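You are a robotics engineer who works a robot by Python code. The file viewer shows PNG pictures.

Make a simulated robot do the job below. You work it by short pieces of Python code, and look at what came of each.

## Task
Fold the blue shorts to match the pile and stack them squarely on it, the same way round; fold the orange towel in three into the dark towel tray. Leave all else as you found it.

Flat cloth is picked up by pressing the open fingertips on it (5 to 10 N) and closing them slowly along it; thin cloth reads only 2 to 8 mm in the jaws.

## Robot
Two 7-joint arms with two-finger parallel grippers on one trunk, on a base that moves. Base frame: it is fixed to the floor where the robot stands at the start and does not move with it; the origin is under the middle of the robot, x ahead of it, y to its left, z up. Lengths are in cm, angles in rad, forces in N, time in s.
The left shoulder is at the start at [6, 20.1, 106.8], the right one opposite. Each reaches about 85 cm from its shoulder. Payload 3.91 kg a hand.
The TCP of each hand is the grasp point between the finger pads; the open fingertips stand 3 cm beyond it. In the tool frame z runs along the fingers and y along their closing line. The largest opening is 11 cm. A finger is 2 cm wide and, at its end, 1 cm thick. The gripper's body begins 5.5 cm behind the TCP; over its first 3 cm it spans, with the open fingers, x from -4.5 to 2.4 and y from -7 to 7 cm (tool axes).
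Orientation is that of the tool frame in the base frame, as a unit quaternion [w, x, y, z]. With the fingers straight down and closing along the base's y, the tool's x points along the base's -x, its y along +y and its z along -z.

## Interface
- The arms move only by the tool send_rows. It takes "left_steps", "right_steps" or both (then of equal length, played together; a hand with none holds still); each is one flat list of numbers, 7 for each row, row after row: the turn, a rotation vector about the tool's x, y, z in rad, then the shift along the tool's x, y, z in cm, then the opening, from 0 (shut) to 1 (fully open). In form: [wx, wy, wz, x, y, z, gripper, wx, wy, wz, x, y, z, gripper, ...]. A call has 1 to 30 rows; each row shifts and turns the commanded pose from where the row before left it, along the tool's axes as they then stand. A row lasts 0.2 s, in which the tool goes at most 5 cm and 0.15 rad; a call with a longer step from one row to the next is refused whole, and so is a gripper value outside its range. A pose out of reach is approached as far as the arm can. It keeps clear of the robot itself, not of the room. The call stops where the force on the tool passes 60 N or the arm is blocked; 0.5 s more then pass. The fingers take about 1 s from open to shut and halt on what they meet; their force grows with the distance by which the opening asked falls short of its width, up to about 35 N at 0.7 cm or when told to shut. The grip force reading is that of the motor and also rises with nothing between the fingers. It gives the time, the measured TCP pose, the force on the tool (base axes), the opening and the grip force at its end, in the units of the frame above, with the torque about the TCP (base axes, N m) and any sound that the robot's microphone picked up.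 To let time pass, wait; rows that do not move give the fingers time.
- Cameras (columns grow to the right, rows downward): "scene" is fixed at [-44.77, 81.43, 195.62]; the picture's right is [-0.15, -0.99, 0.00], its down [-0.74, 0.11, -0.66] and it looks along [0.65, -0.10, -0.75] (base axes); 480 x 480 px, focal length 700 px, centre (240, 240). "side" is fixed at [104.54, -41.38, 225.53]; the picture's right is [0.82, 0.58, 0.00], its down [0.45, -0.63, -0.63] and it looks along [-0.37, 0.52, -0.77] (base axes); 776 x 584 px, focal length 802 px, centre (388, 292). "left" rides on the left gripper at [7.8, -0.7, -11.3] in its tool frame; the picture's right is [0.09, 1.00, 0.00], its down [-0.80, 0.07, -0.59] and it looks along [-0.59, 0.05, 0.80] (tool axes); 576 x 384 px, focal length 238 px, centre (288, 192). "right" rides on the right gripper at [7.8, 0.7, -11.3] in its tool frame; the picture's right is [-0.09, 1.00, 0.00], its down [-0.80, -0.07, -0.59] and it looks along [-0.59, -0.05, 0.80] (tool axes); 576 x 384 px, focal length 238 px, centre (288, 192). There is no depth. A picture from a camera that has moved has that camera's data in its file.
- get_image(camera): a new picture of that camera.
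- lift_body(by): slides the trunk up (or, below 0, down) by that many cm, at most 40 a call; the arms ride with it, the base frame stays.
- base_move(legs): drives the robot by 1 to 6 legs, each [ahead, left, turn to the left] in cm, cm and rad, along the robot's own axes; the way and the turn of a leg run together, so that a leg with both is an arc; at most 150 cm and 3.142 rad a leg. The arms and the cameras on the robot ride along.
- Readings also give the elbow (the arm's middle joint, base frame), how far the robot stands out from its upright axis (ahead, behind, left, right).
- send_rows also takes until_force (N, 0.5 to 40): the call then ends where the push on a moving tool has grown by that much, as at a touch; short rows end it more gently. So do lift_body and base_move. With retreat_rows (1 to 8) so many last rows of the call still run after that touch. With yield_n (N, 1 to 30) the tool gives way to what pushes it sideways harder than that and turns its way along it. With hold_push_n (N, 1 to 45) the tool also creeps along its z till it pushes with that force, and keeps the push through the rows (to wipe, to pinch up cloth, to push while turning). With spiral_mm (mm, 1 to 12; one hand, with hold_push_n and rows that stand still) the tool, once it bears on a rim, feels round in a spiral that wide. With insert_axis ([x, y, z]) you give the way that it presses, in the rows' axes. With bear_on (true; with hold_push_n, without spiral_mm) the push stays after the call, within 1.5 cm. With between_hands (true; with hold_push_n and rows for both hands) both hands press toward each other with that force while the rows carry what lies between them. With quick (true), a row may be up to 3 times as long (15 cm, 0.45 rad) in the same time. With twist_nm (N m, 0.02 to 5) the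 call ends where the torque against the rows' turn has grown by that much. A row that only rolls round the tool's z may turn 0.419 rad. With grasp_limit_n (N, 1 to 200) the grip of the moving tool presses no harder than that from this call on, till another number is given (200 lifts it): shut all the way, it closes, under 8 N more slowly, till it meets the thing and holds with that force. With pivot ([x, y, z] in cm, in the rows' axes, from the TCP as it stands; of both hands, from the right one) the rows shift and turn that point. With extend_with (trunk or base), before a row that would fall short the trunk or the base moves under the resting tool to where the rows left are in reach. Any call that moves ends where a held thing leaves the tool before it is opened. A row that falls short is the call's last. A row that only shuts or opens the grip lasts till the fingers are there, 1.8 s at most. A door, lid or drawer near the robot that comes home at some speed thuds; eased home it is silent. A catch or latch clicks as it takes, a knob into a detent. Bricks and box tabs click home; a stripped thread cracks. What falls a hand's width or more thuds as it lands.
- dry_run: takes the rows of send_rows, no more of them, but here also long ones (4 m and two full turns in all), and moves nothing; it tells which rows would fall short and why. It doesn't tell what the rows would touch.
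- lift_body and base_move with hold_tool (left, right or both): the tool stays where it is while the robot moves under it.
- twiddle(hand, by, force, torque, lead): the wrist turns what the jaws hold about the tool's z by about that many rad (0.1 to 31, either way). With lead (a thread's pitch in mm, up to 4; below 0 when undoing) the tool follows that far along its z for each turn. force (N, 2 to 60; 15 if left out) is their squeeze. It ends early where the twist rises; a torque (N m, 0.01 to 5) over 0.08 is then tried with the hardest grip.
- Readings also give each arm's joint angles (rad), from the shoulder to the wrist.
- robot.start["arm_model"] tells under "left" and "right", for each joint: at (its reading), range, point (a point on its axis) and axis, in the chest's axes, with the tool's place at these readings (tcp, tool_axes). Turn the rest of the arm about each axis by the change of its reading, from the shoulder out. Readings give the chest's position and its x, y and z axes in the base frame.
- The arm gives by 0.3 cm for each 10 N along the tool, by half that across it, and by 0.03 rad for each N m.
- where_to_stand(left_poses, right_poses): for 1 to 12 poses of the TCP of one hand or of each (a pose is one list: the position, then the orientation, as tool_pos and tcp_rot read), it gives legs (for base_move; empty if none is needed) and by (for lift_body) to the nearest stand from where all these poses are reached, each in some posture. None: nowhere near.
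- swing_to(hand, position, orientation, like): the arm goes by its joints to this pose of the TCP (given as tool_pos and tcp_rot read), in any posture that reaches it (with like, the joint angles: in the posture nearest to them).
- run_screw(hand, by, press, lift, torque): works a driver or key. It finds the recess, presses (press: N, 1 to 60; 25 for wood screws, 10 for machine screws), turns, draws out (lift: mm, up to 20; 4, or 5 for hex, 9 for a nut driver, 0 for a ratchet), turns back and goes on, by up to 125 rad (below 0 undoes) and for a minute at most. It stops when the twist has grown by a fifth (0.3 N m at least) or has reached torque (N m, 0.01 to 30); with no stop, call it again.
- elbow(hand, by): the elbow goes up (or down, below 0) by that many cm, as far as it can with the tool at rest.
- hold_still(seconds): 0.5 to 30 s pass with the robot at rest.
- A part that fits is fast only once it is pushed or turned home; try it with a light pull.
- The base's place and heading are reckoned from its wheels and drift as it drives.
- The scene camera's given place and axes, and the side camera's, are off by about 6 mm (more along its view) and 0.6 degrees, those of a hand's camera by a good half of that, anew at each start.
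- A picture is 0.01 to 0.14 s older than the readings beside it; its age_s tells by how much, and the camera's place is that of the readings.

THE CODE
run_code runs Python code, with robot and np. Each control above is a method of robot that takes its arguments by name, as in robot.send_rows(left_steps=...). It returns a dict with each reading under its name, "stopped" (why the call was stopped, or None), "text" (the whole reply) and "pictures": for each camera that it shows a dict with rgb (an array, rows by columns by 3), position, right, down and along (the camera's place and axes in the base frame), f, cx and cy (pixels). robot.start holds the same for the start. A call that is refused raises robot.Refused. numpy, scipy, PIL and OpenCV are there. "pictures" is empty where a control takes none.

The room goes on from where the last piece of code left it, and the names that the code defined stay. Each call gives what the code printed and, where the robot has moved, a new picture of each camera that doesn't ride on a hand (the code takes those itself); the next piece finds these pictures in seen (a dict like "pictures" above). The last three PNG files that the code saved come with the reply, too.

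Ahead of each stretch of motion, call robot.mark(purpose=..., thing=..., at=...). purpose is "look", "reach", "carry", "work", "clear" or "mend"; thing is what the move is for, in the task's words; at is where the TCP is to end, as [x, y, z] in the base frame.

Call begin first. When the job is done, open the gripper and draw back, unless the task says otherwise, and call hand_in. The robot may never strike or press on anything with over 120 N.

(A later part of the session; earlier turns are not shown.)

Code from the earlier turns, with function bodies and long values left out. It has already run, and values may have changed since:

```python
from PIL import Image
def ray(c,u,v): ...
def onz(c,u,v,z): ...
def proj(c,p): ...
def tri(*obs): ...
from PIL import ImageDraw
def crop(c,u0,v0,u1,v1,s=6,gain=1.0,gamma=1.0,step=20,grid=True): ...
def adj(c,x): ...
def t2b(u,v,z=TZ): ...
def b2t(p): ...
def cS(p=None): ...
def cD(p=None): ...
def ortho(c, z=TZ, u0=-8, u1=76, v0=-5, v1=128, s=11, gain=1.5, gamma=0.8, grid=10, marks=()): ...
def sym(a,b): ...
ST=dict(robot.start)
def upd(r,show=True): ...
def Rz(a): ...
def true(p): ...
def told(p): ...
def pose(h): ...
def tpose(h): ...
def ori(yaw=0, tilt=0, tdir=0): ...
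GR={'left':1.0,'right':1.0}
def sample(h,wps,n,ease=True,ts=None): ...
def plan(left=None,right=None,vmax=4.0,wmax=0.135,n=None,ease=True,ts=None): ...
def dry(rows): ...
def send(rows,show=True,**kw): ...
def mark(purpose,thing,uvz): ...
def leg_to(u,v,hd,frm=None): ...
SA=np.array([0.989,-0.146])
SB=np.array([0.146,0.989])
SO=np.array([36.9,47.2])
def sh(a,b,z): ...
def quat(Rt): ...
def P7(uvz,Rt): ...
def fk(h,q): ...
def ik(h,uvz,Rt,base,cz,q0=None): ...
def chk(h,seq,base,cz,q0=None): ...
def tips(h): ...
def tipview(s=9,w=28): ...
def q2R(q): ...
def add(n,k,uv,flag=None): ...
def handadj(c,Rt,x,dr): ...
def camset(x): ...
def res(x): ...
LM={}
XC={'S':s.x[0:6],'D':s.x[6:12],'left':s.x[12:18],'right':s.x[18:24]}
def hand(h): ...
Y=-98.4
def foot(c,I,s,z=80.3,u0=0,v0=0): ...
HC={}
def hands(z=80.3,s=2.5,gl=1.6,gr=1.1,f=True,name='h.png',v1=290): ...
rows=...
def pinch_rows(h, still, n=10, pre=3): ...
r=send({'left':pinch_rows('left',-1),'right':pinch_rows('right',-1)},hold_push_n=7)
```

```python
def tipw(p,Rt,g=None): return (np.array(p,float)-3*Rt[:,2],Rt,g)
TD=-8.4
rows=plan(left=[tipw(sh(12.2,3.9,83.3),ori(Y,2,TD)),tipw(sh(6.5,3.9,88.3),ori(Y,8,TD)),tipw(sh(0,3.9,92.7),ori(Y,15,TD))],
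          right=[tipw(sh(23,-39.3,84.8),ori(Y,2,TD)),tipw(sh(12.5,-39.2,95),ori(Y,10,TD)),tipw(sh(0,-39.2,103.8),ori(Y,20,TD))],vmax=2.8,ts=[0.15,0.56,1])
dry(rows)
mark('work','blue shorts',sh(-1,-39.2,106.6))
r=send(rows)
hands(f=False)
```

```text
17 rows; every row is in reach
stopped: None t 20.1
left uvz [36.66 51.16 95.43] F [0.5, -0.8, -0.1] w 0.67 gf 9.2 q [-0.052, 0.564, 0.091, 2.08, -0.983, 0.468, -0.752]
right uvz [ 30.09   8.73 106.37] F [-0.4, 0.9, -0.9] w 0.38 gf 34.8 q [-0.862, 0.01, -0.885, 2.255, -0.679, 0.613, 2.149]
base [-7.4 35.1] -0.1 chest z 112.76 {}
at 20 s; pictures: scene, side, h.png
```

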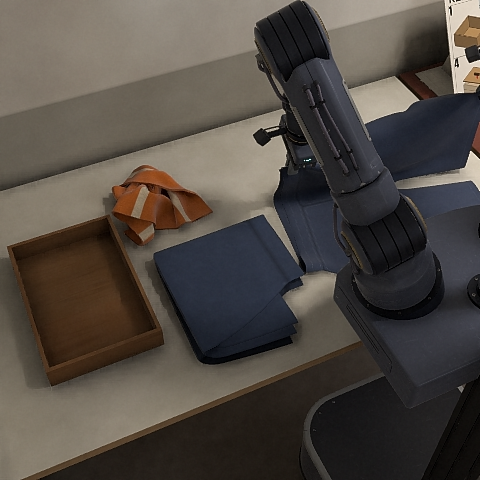

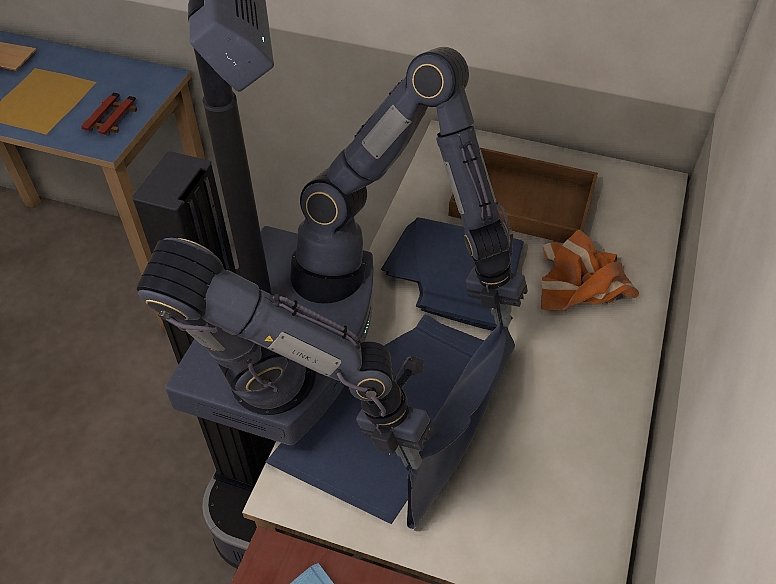

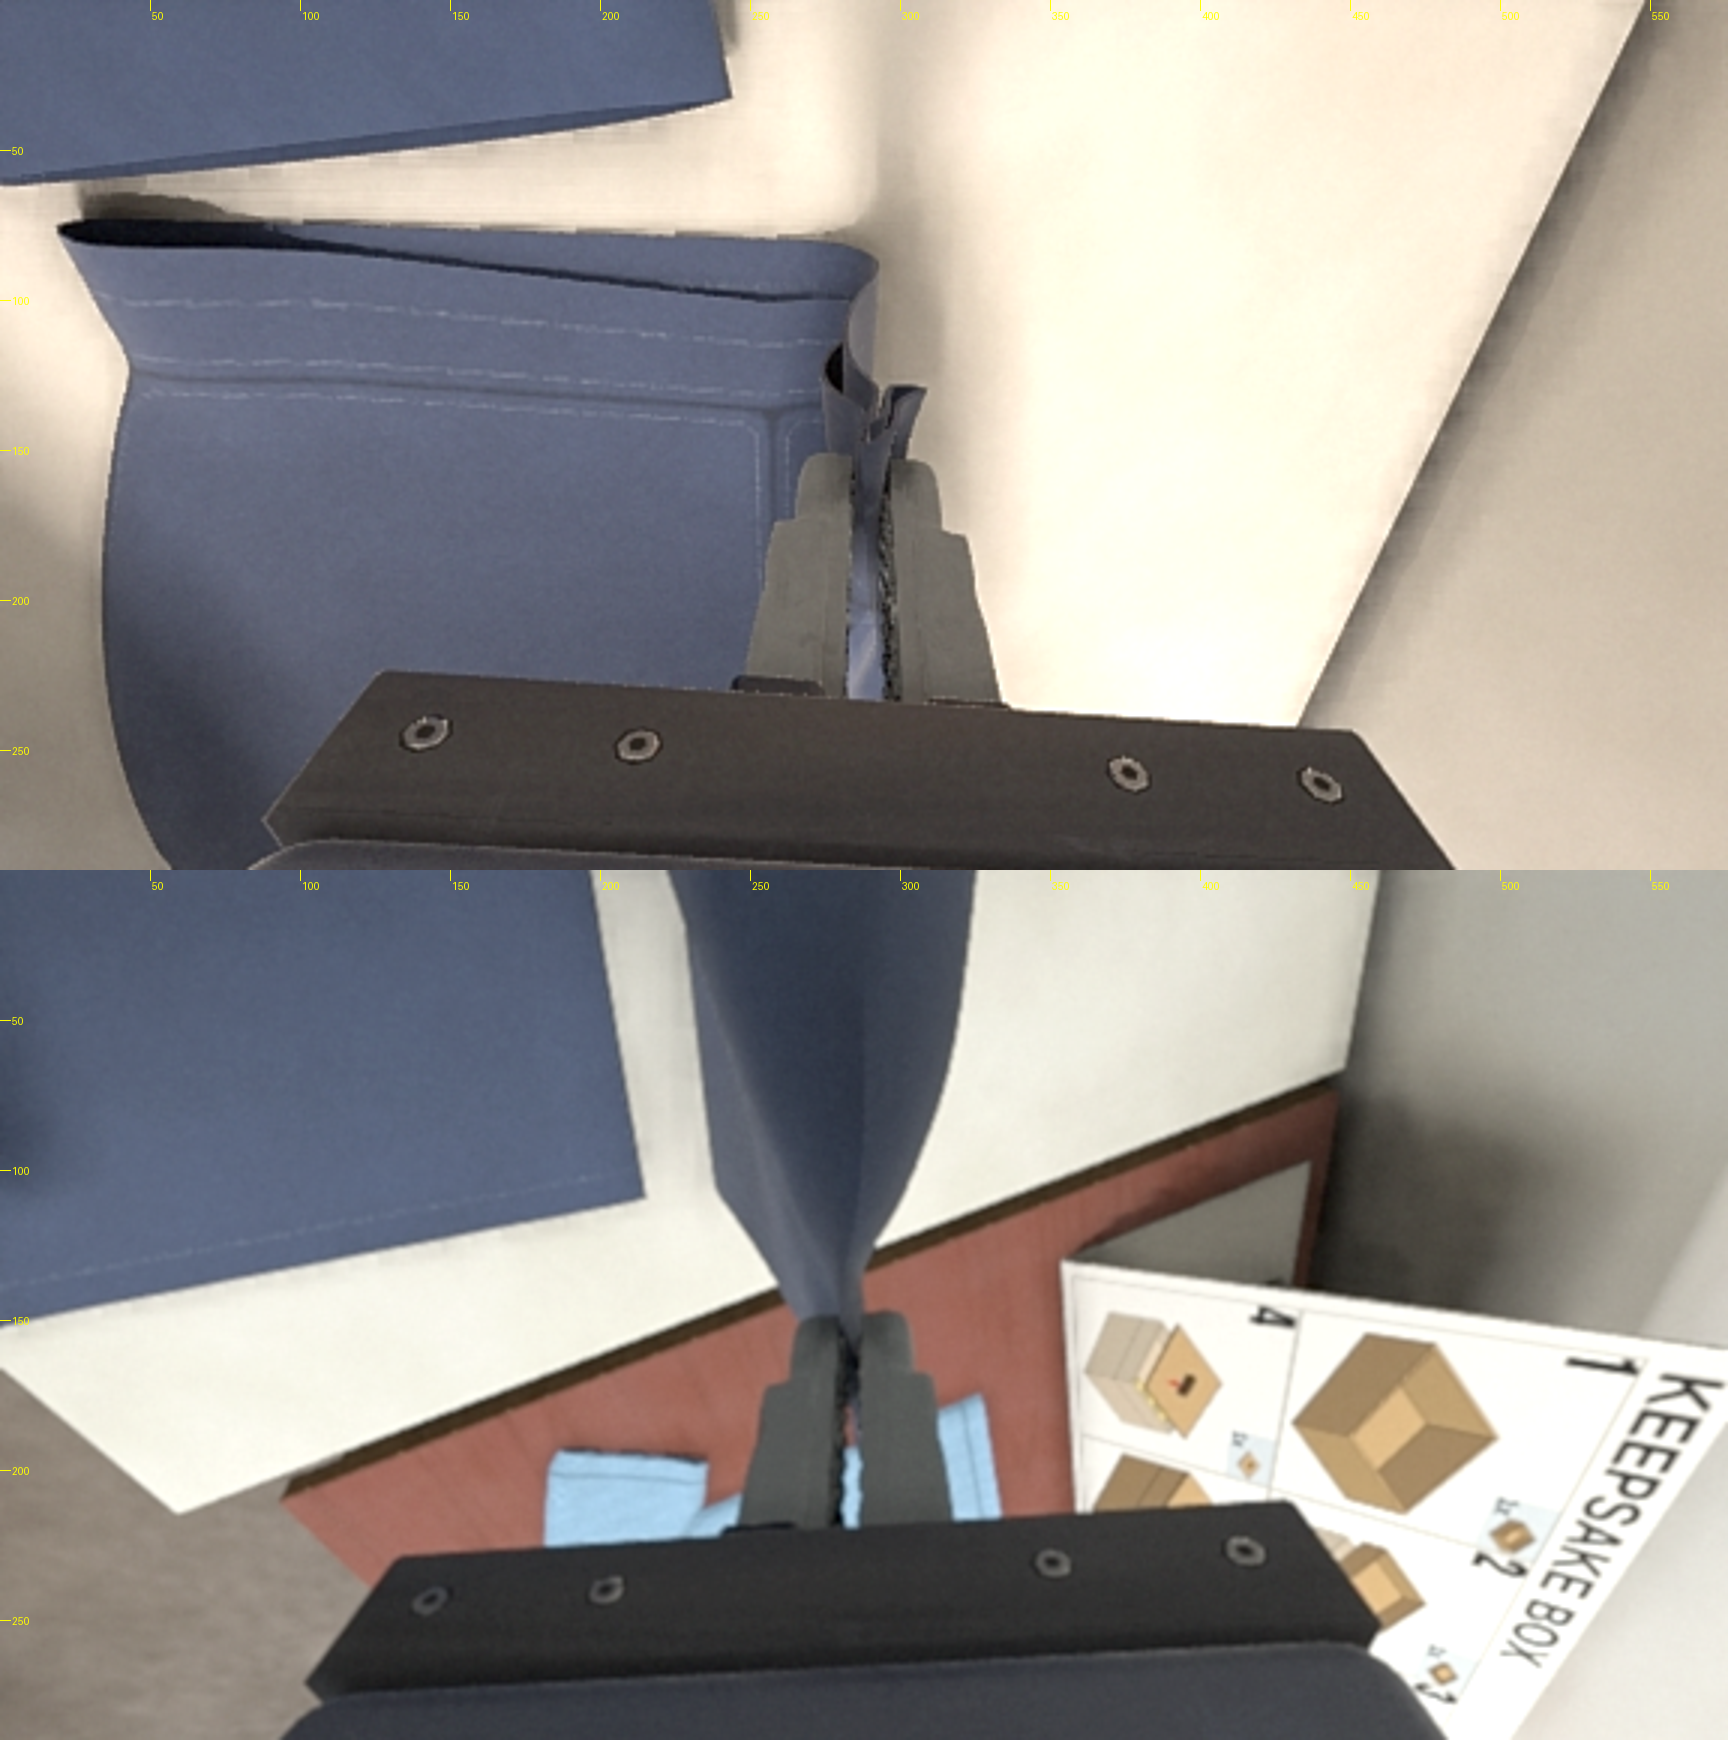

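```python
mark('work','blue shorts',tpose('right')[0])
r=upd(robot.base_move(legs=[[-29,0,0]],hold_tool='both'))
hands(f=False)
```

```text
stopped: None t 26.9
left uvz [36.61 51.37 95.4 ] F [0.6, -1.0, -0.2] w 0.67 gf 8.2 q [0.023, 1.255, 0.307, 0.641, -0.696, 1.096, -1.445]
right uvz [ 30.2    8.93 106.34] F [-0.3, 1.5, -0.8] w 0.38 gf 34.9 q [-0.26, 0.824, -0.518, 1.129, 0.002, 0.871, 1.62]
base [-36.7  35.5] 0.3 chest z 112.76 {}
at 27 s; pictures: scene, side, h.png
```

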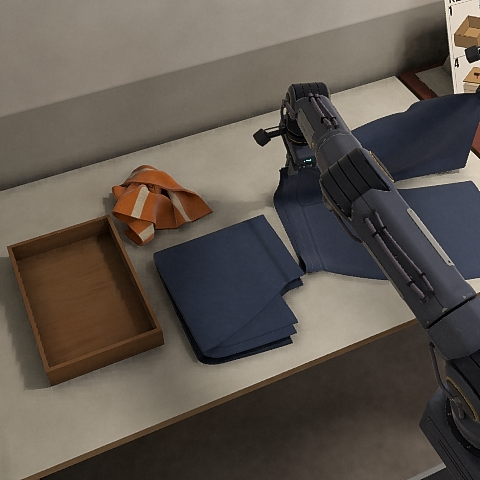

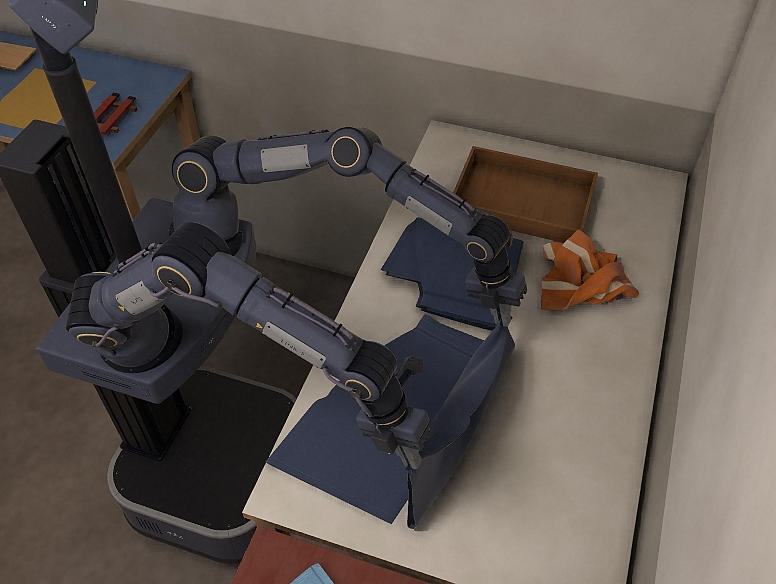

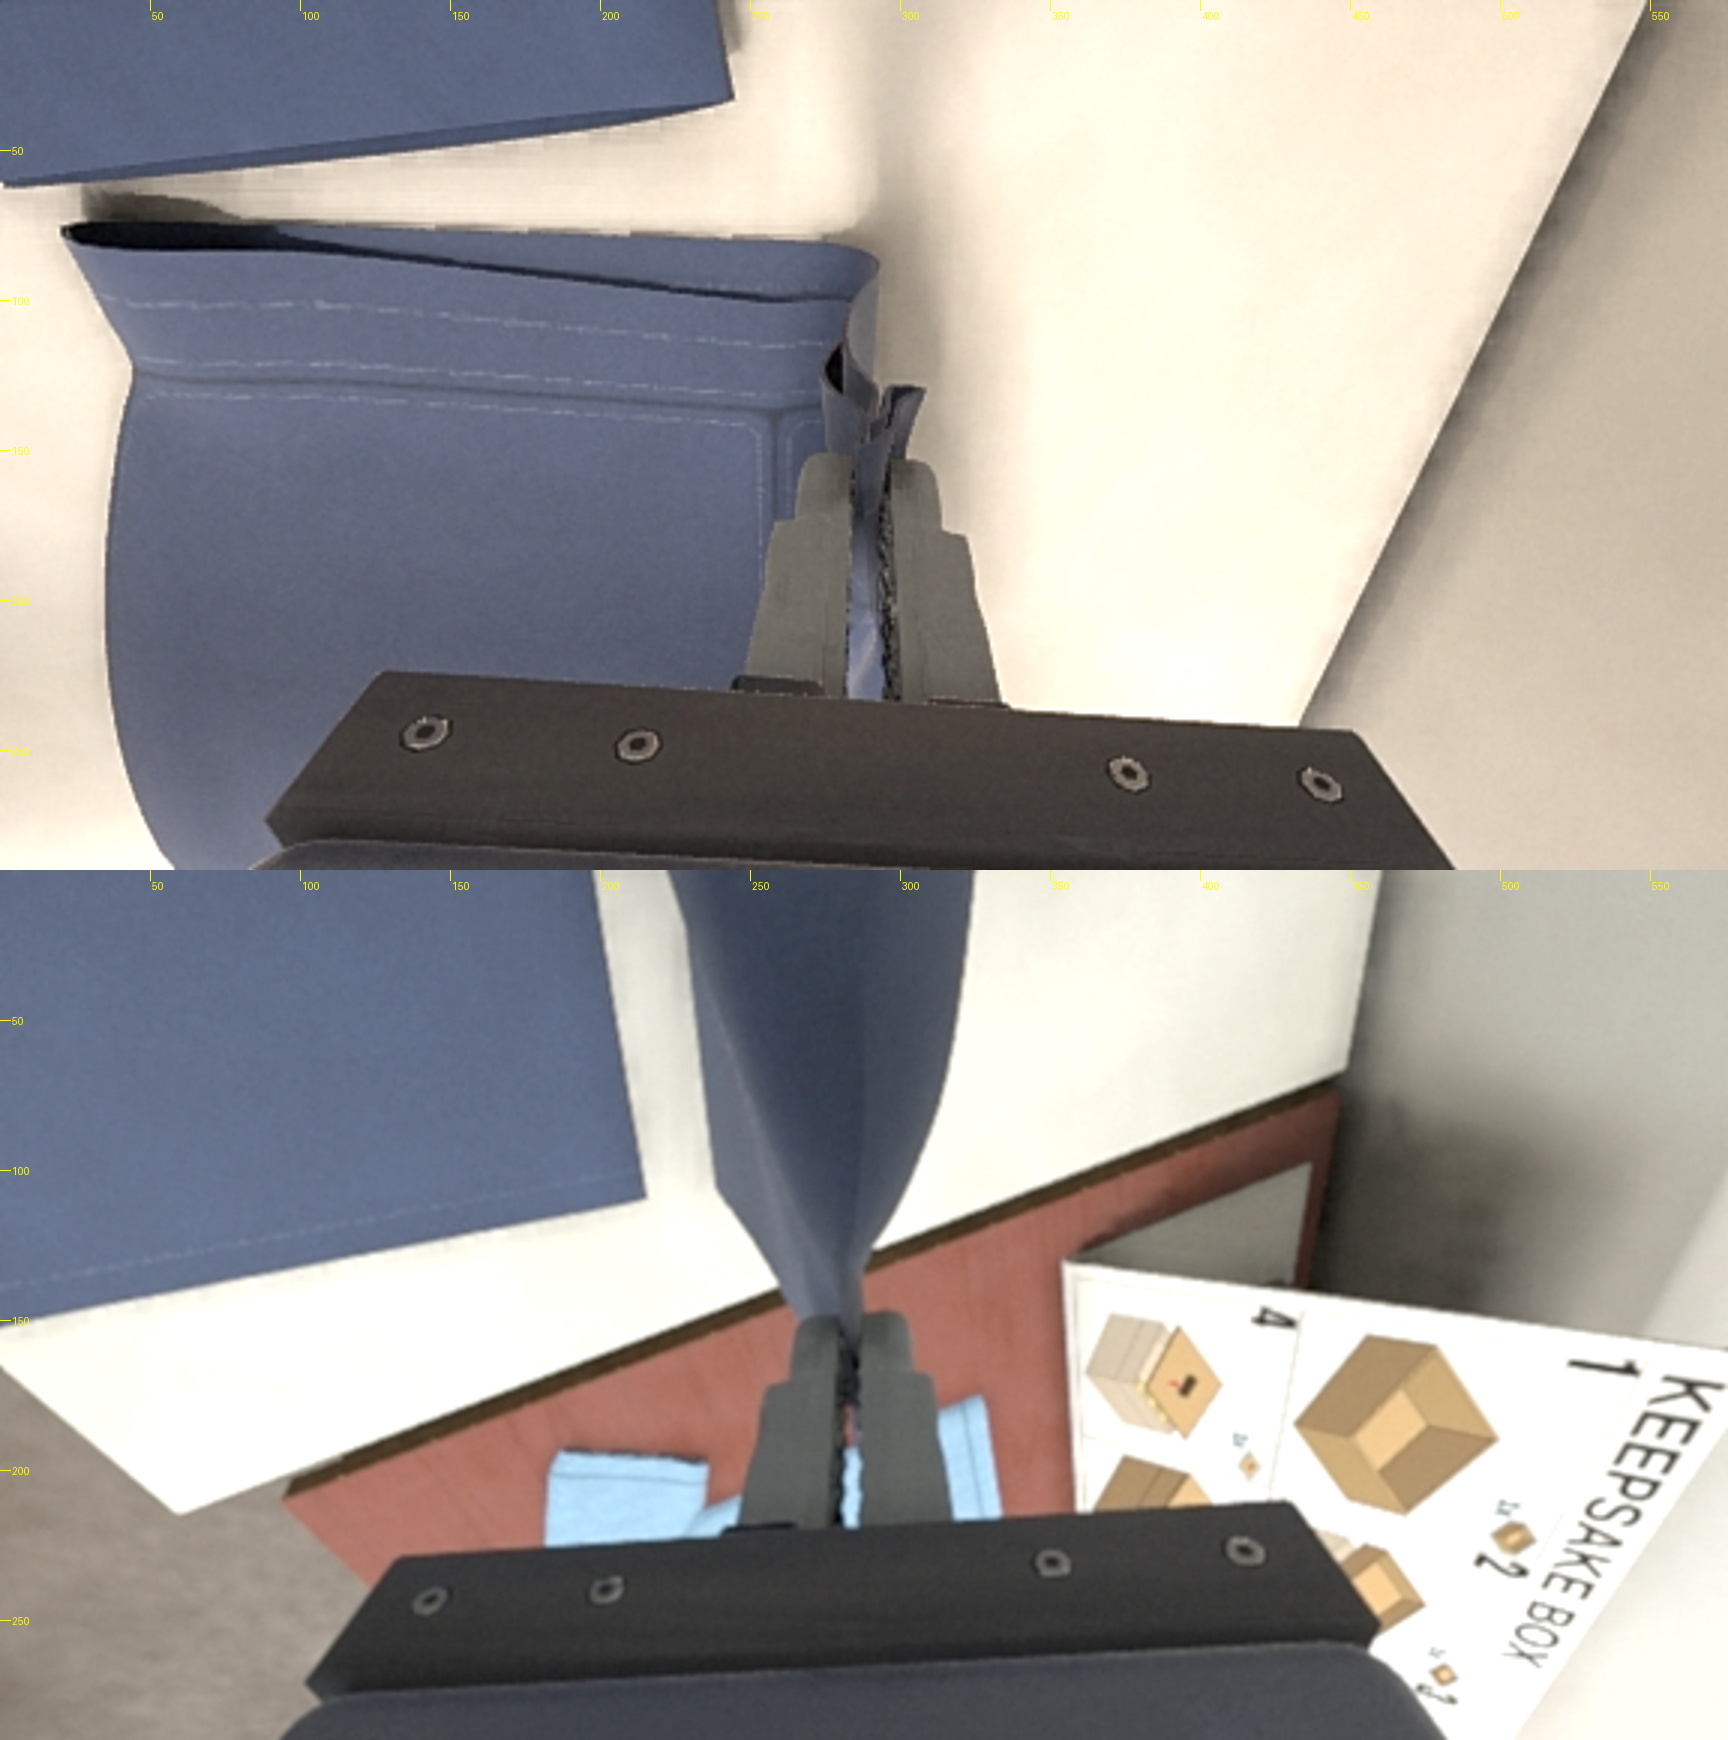

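```python
crop(cD(),250,280,560,560,s=4,gain=2.2,gamma=0.8).save('a.png')
crop(cS(),240,60,480,300,s=5,gain=2.2,gamma=0.8).save('b.png')
tipview().save('c.png')
```

```text
at 27 s; pictures: a.png, b.png, c.png
```

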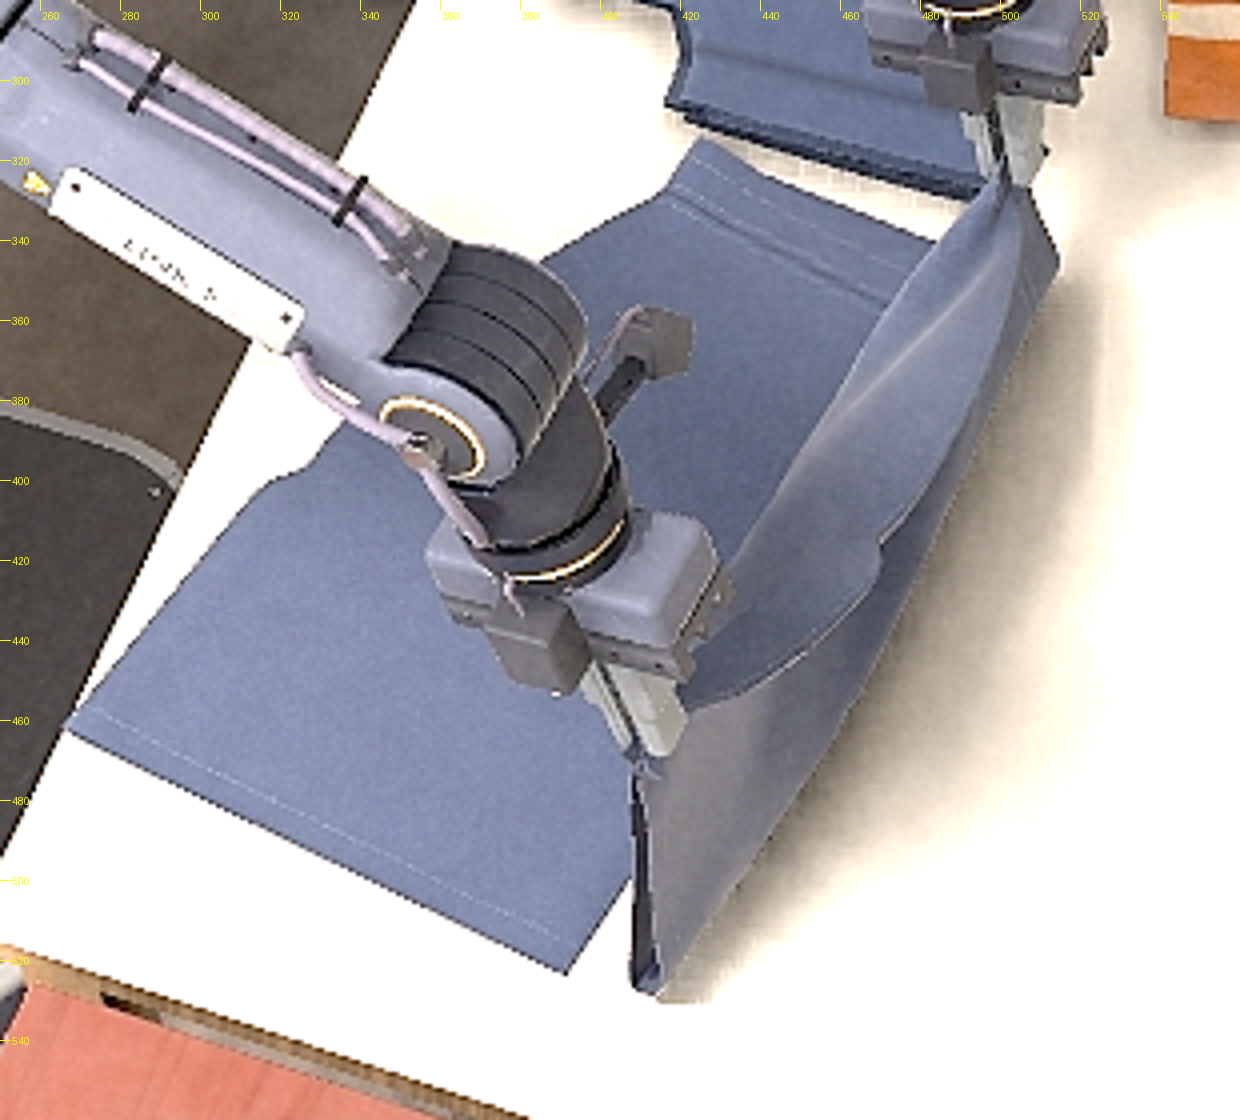

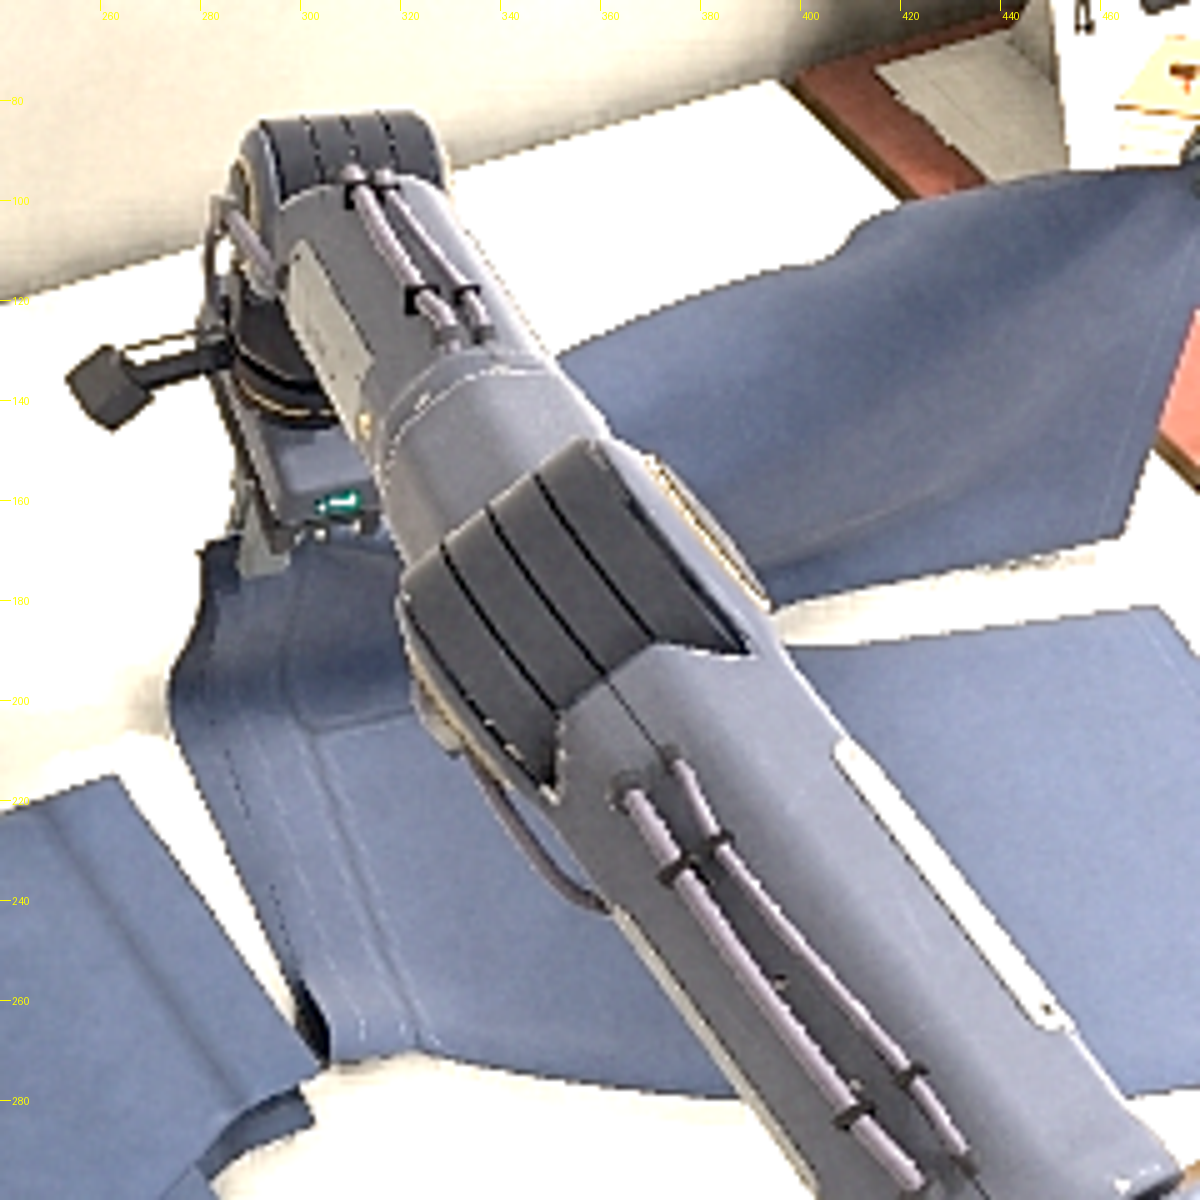

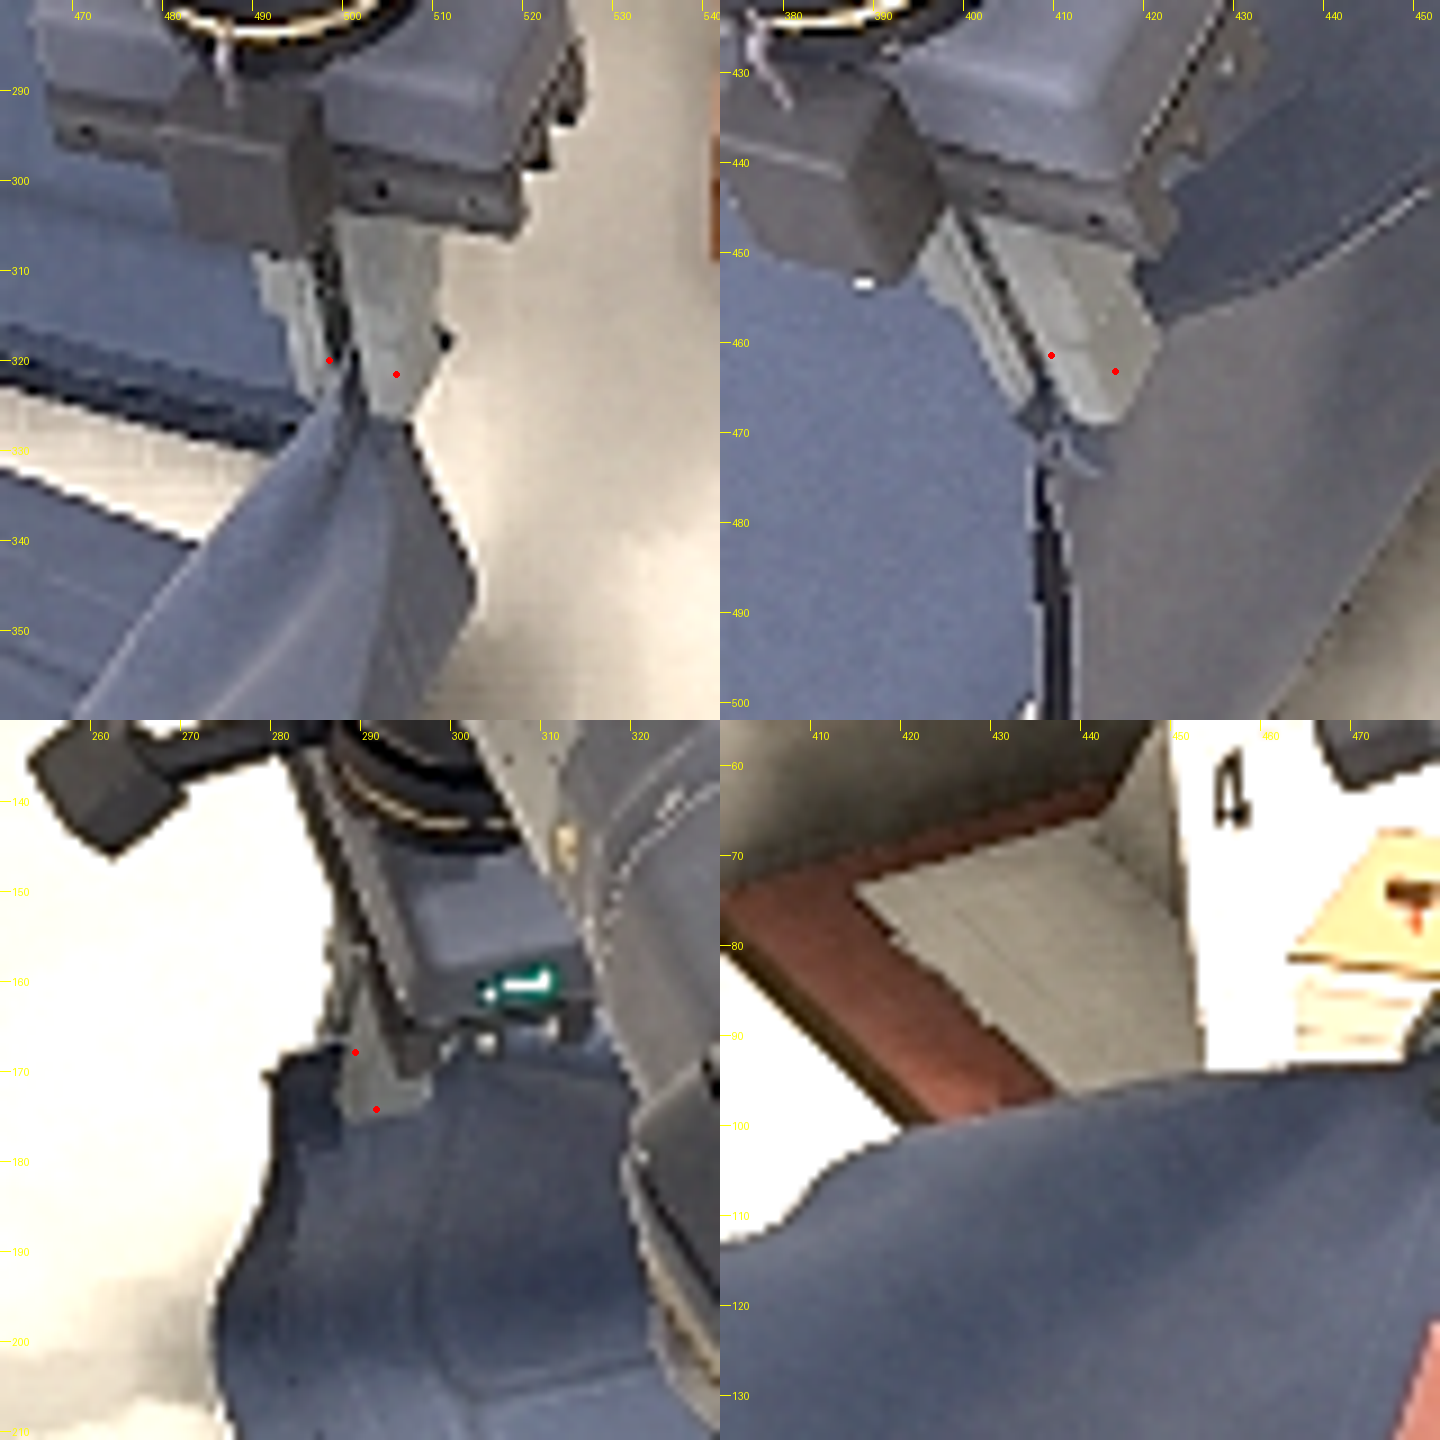

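```python
def ab(p): q=np.asarray(p)[:2]-SO; return np.array([q@SA,q@SB]).round(2)
D=cD()
for n,(u,v),z in[('hem out',(250+64/4,280+728/4),80.4),('hem in',(250+567/4,280+975/4),80.15),('waist',(250+702/4,280+139/4),80.9),('band',(250+668/4,280+190/4),80.6)]:
    print(n,ab(b2t(onz(D,u,v,z))))
print('before',ab(b2t(LM['hem near'])),ab(b2t(LM['hem inner near'])),ab(b2t(LM['waistband near'])),ab(b2t(LM['waist far'])),ab(b2t(LM['hem inner far'])))
rows=plan(left=[tipw(sh(-6.5,3.8,88.3),ori(Y,32,TD)),tipw(sh(-11,3.8,84.2),ori(Y,45,TD)),tipw(sh(-12.9,3.8,82.5),ori(Y,50,TD))],
          right=[tipw(sh(-12,-39.2,94.3),ori(Y,35,TD)),tipw(sh(-21,-39.2,85.8),ori(Y,46,TD)),tipw(sh(-24.6,-39.2,82.5),ori(Y,50,TD))],vmax=2.4,ts=[0.47,0.84,1])
dry(rows)
```

```text
hem out [-31.15 -41.13]
hem in [ -2.97 -41.1 ]
waist [-18.68   6.61]
band [-18.91   2.66]
before [-31.36 -41.41] [ -3.51 -41.31] [-19.65   2.31] [19.63  6.48] [  3.52 -41.15]
19 rows; every row is in reach
at 28 s; pictures: scene, side
```

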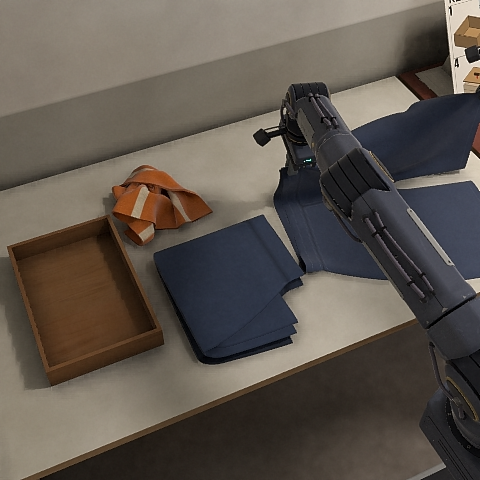

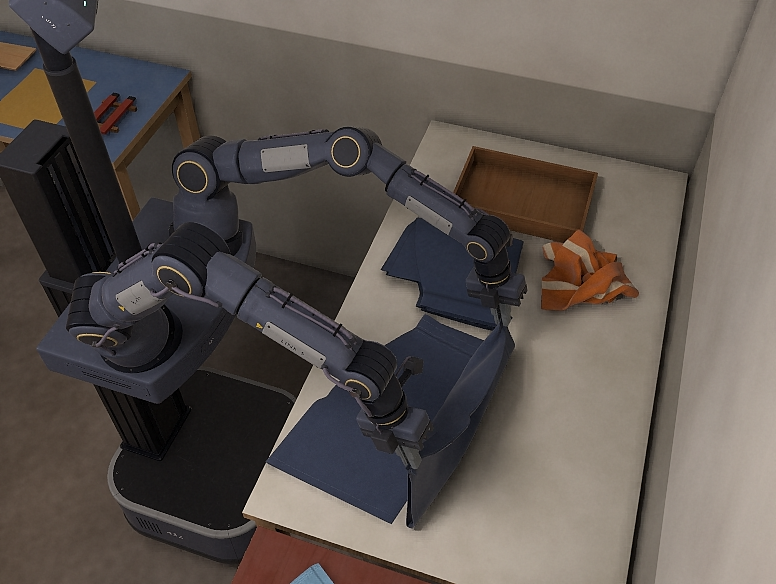

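```python
rows=plan(left=[tipw(sh(-6.3,3.9,88.3),ori(Y,32,TD)),tipw(sh(-10.7,3.9,84.2),ori(Y,45,TD)),tipw(sh(-12.5,4.0,82.6),ori(Y,50,TD))],
          right=[tipw(sh(-12,-39.2,94.3),ori(Y,35,TD)),tipw(sh(-21,-39.2,85.8),ori(Y,46,TD)),tipw(sh(-24.6,-39.2,82.6),ori(Y,50,TD))],vmax=2.4,ts=[0.47,0.84,1])
mark('work','blue shorts',sh(-27,-39.2,84.5))
r=send(rows)
hands(f=False)
crop(cD(),250,280,560,560,s=4,gain=2.2,gamma=0.8).save('a.png')
```

```text
stopped: None t 32.4
left uvz [22.74 53.32 84.59] F [1.7, -1.6, 0.7] w 0.63 gf 7.9 q [-0.501, 1.351, -0.84, 1.81, -0.38, -0.768, -0.89]
right uvz [ 4.52 12.44 84.58] F [0.6, 2.3, 0.2] w 0.36 gf 34.8 q [-0.271, 1.229, -0.51, 2.384, 0.087, -1.248, 1.787]
base [-36.6  35.5] 0.3 chest z 112.81 {}
at 33 s; pictures: scene, side, h.png, a.png
```

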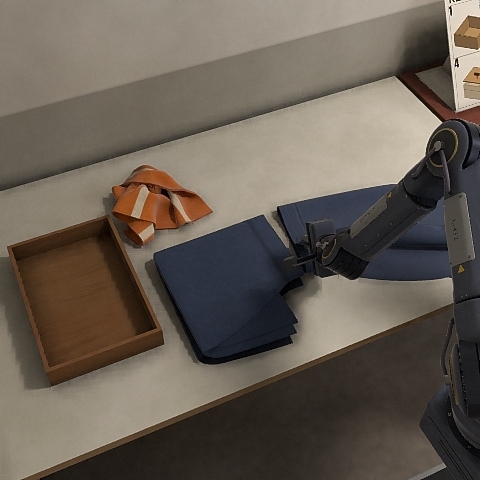

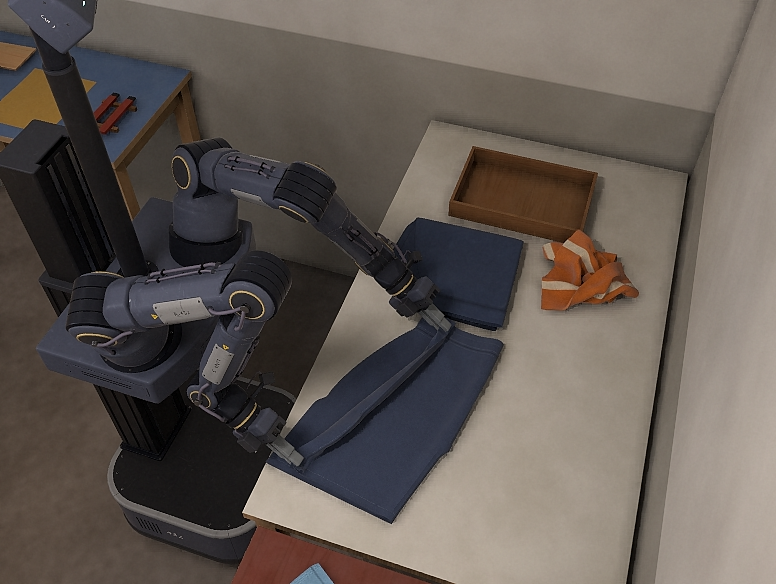

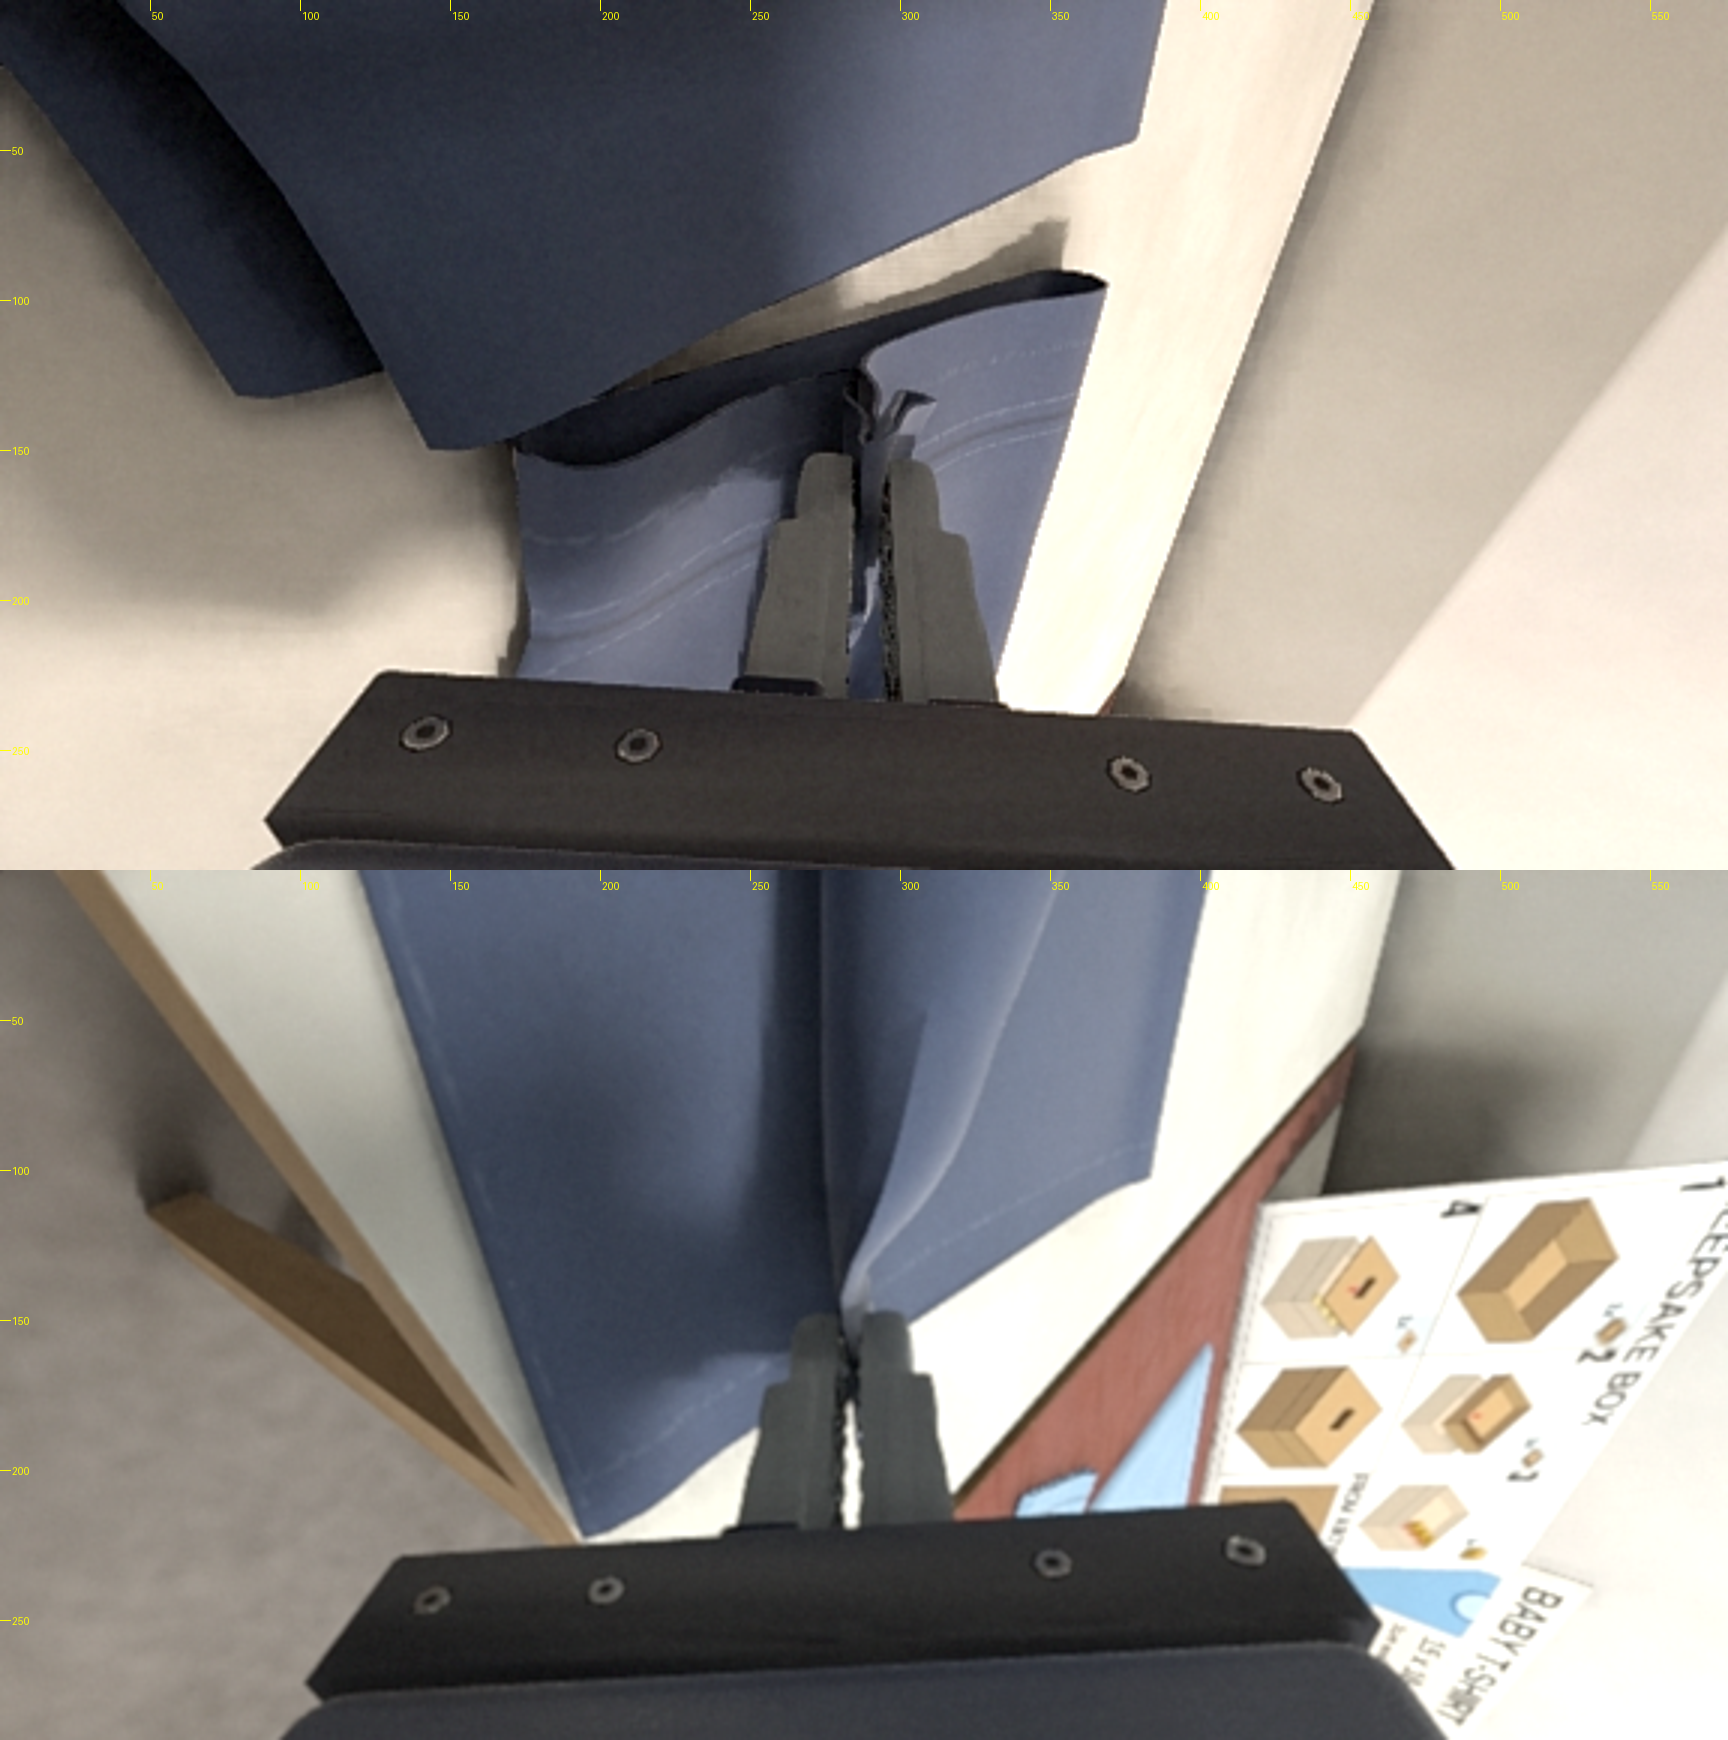

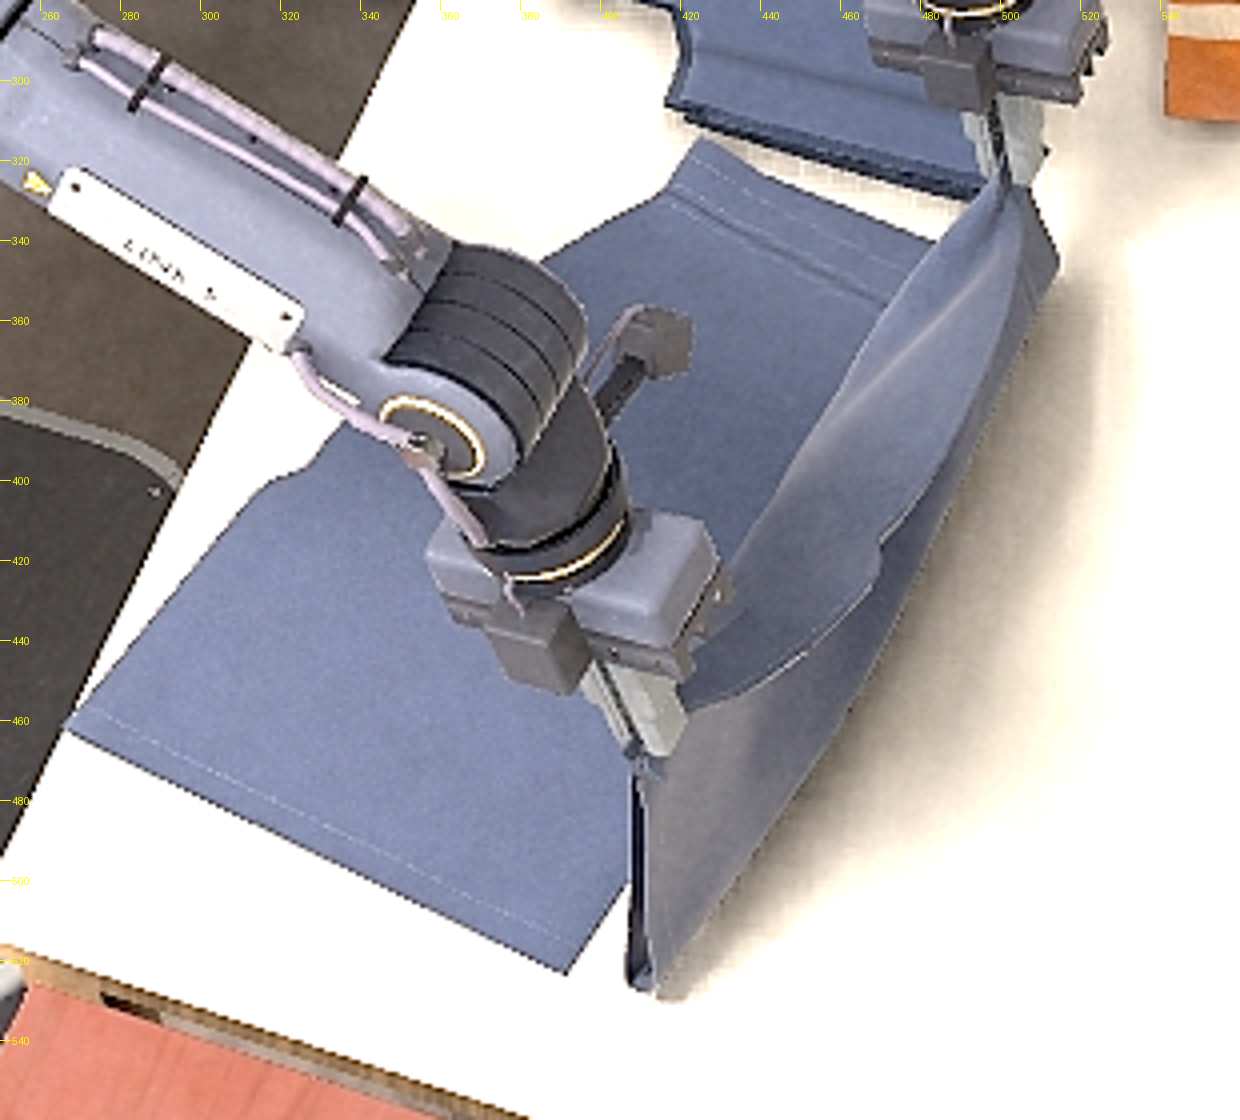

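```python
def fresh():
    global FS,FD
    FS=adj(robot.get_image(camera='scene')['pictures']['scene'],XC['S']);FD=adj(robot.get_image(camera='side')['pictures']['side'],XC['D'])
g=3/11
l0,Rl=tpose('left');r0,Rr=tpose('right')
A=np.r_[SA,0];Zv=np.array([0,0,1.])
def cat(*rs): return {h:np.vstack([r[h] for r in rs]) for h in rs[0]}
rows=plan(left=[(l0+1.1*Rl[:,1],None,g),(l0+1.1*Rl[:,1]-0.3*A,None,g),(l0-6*A+1.6*Zv,ori(Y,45,TD),g),(l0-9*A+8*Zv,ori(Y,25,TD),g)],
          right=[(r0+1.1*Rr[:,1],None,g),(r0+1.1*Rr[:,1]-0.3*A,None,g),(r0-5.5*A+1.6*Zv,ori(Y,42,TD),g),(r0-6.5*A+8*Zv,ori(Y,15,TD),g)],n=16,ts=[0.2,0.33,0.65,1],ease=False)
dry(rows)
```

```text
16 rows; every row is in reach
at 33 s; pictures: scene, side
```

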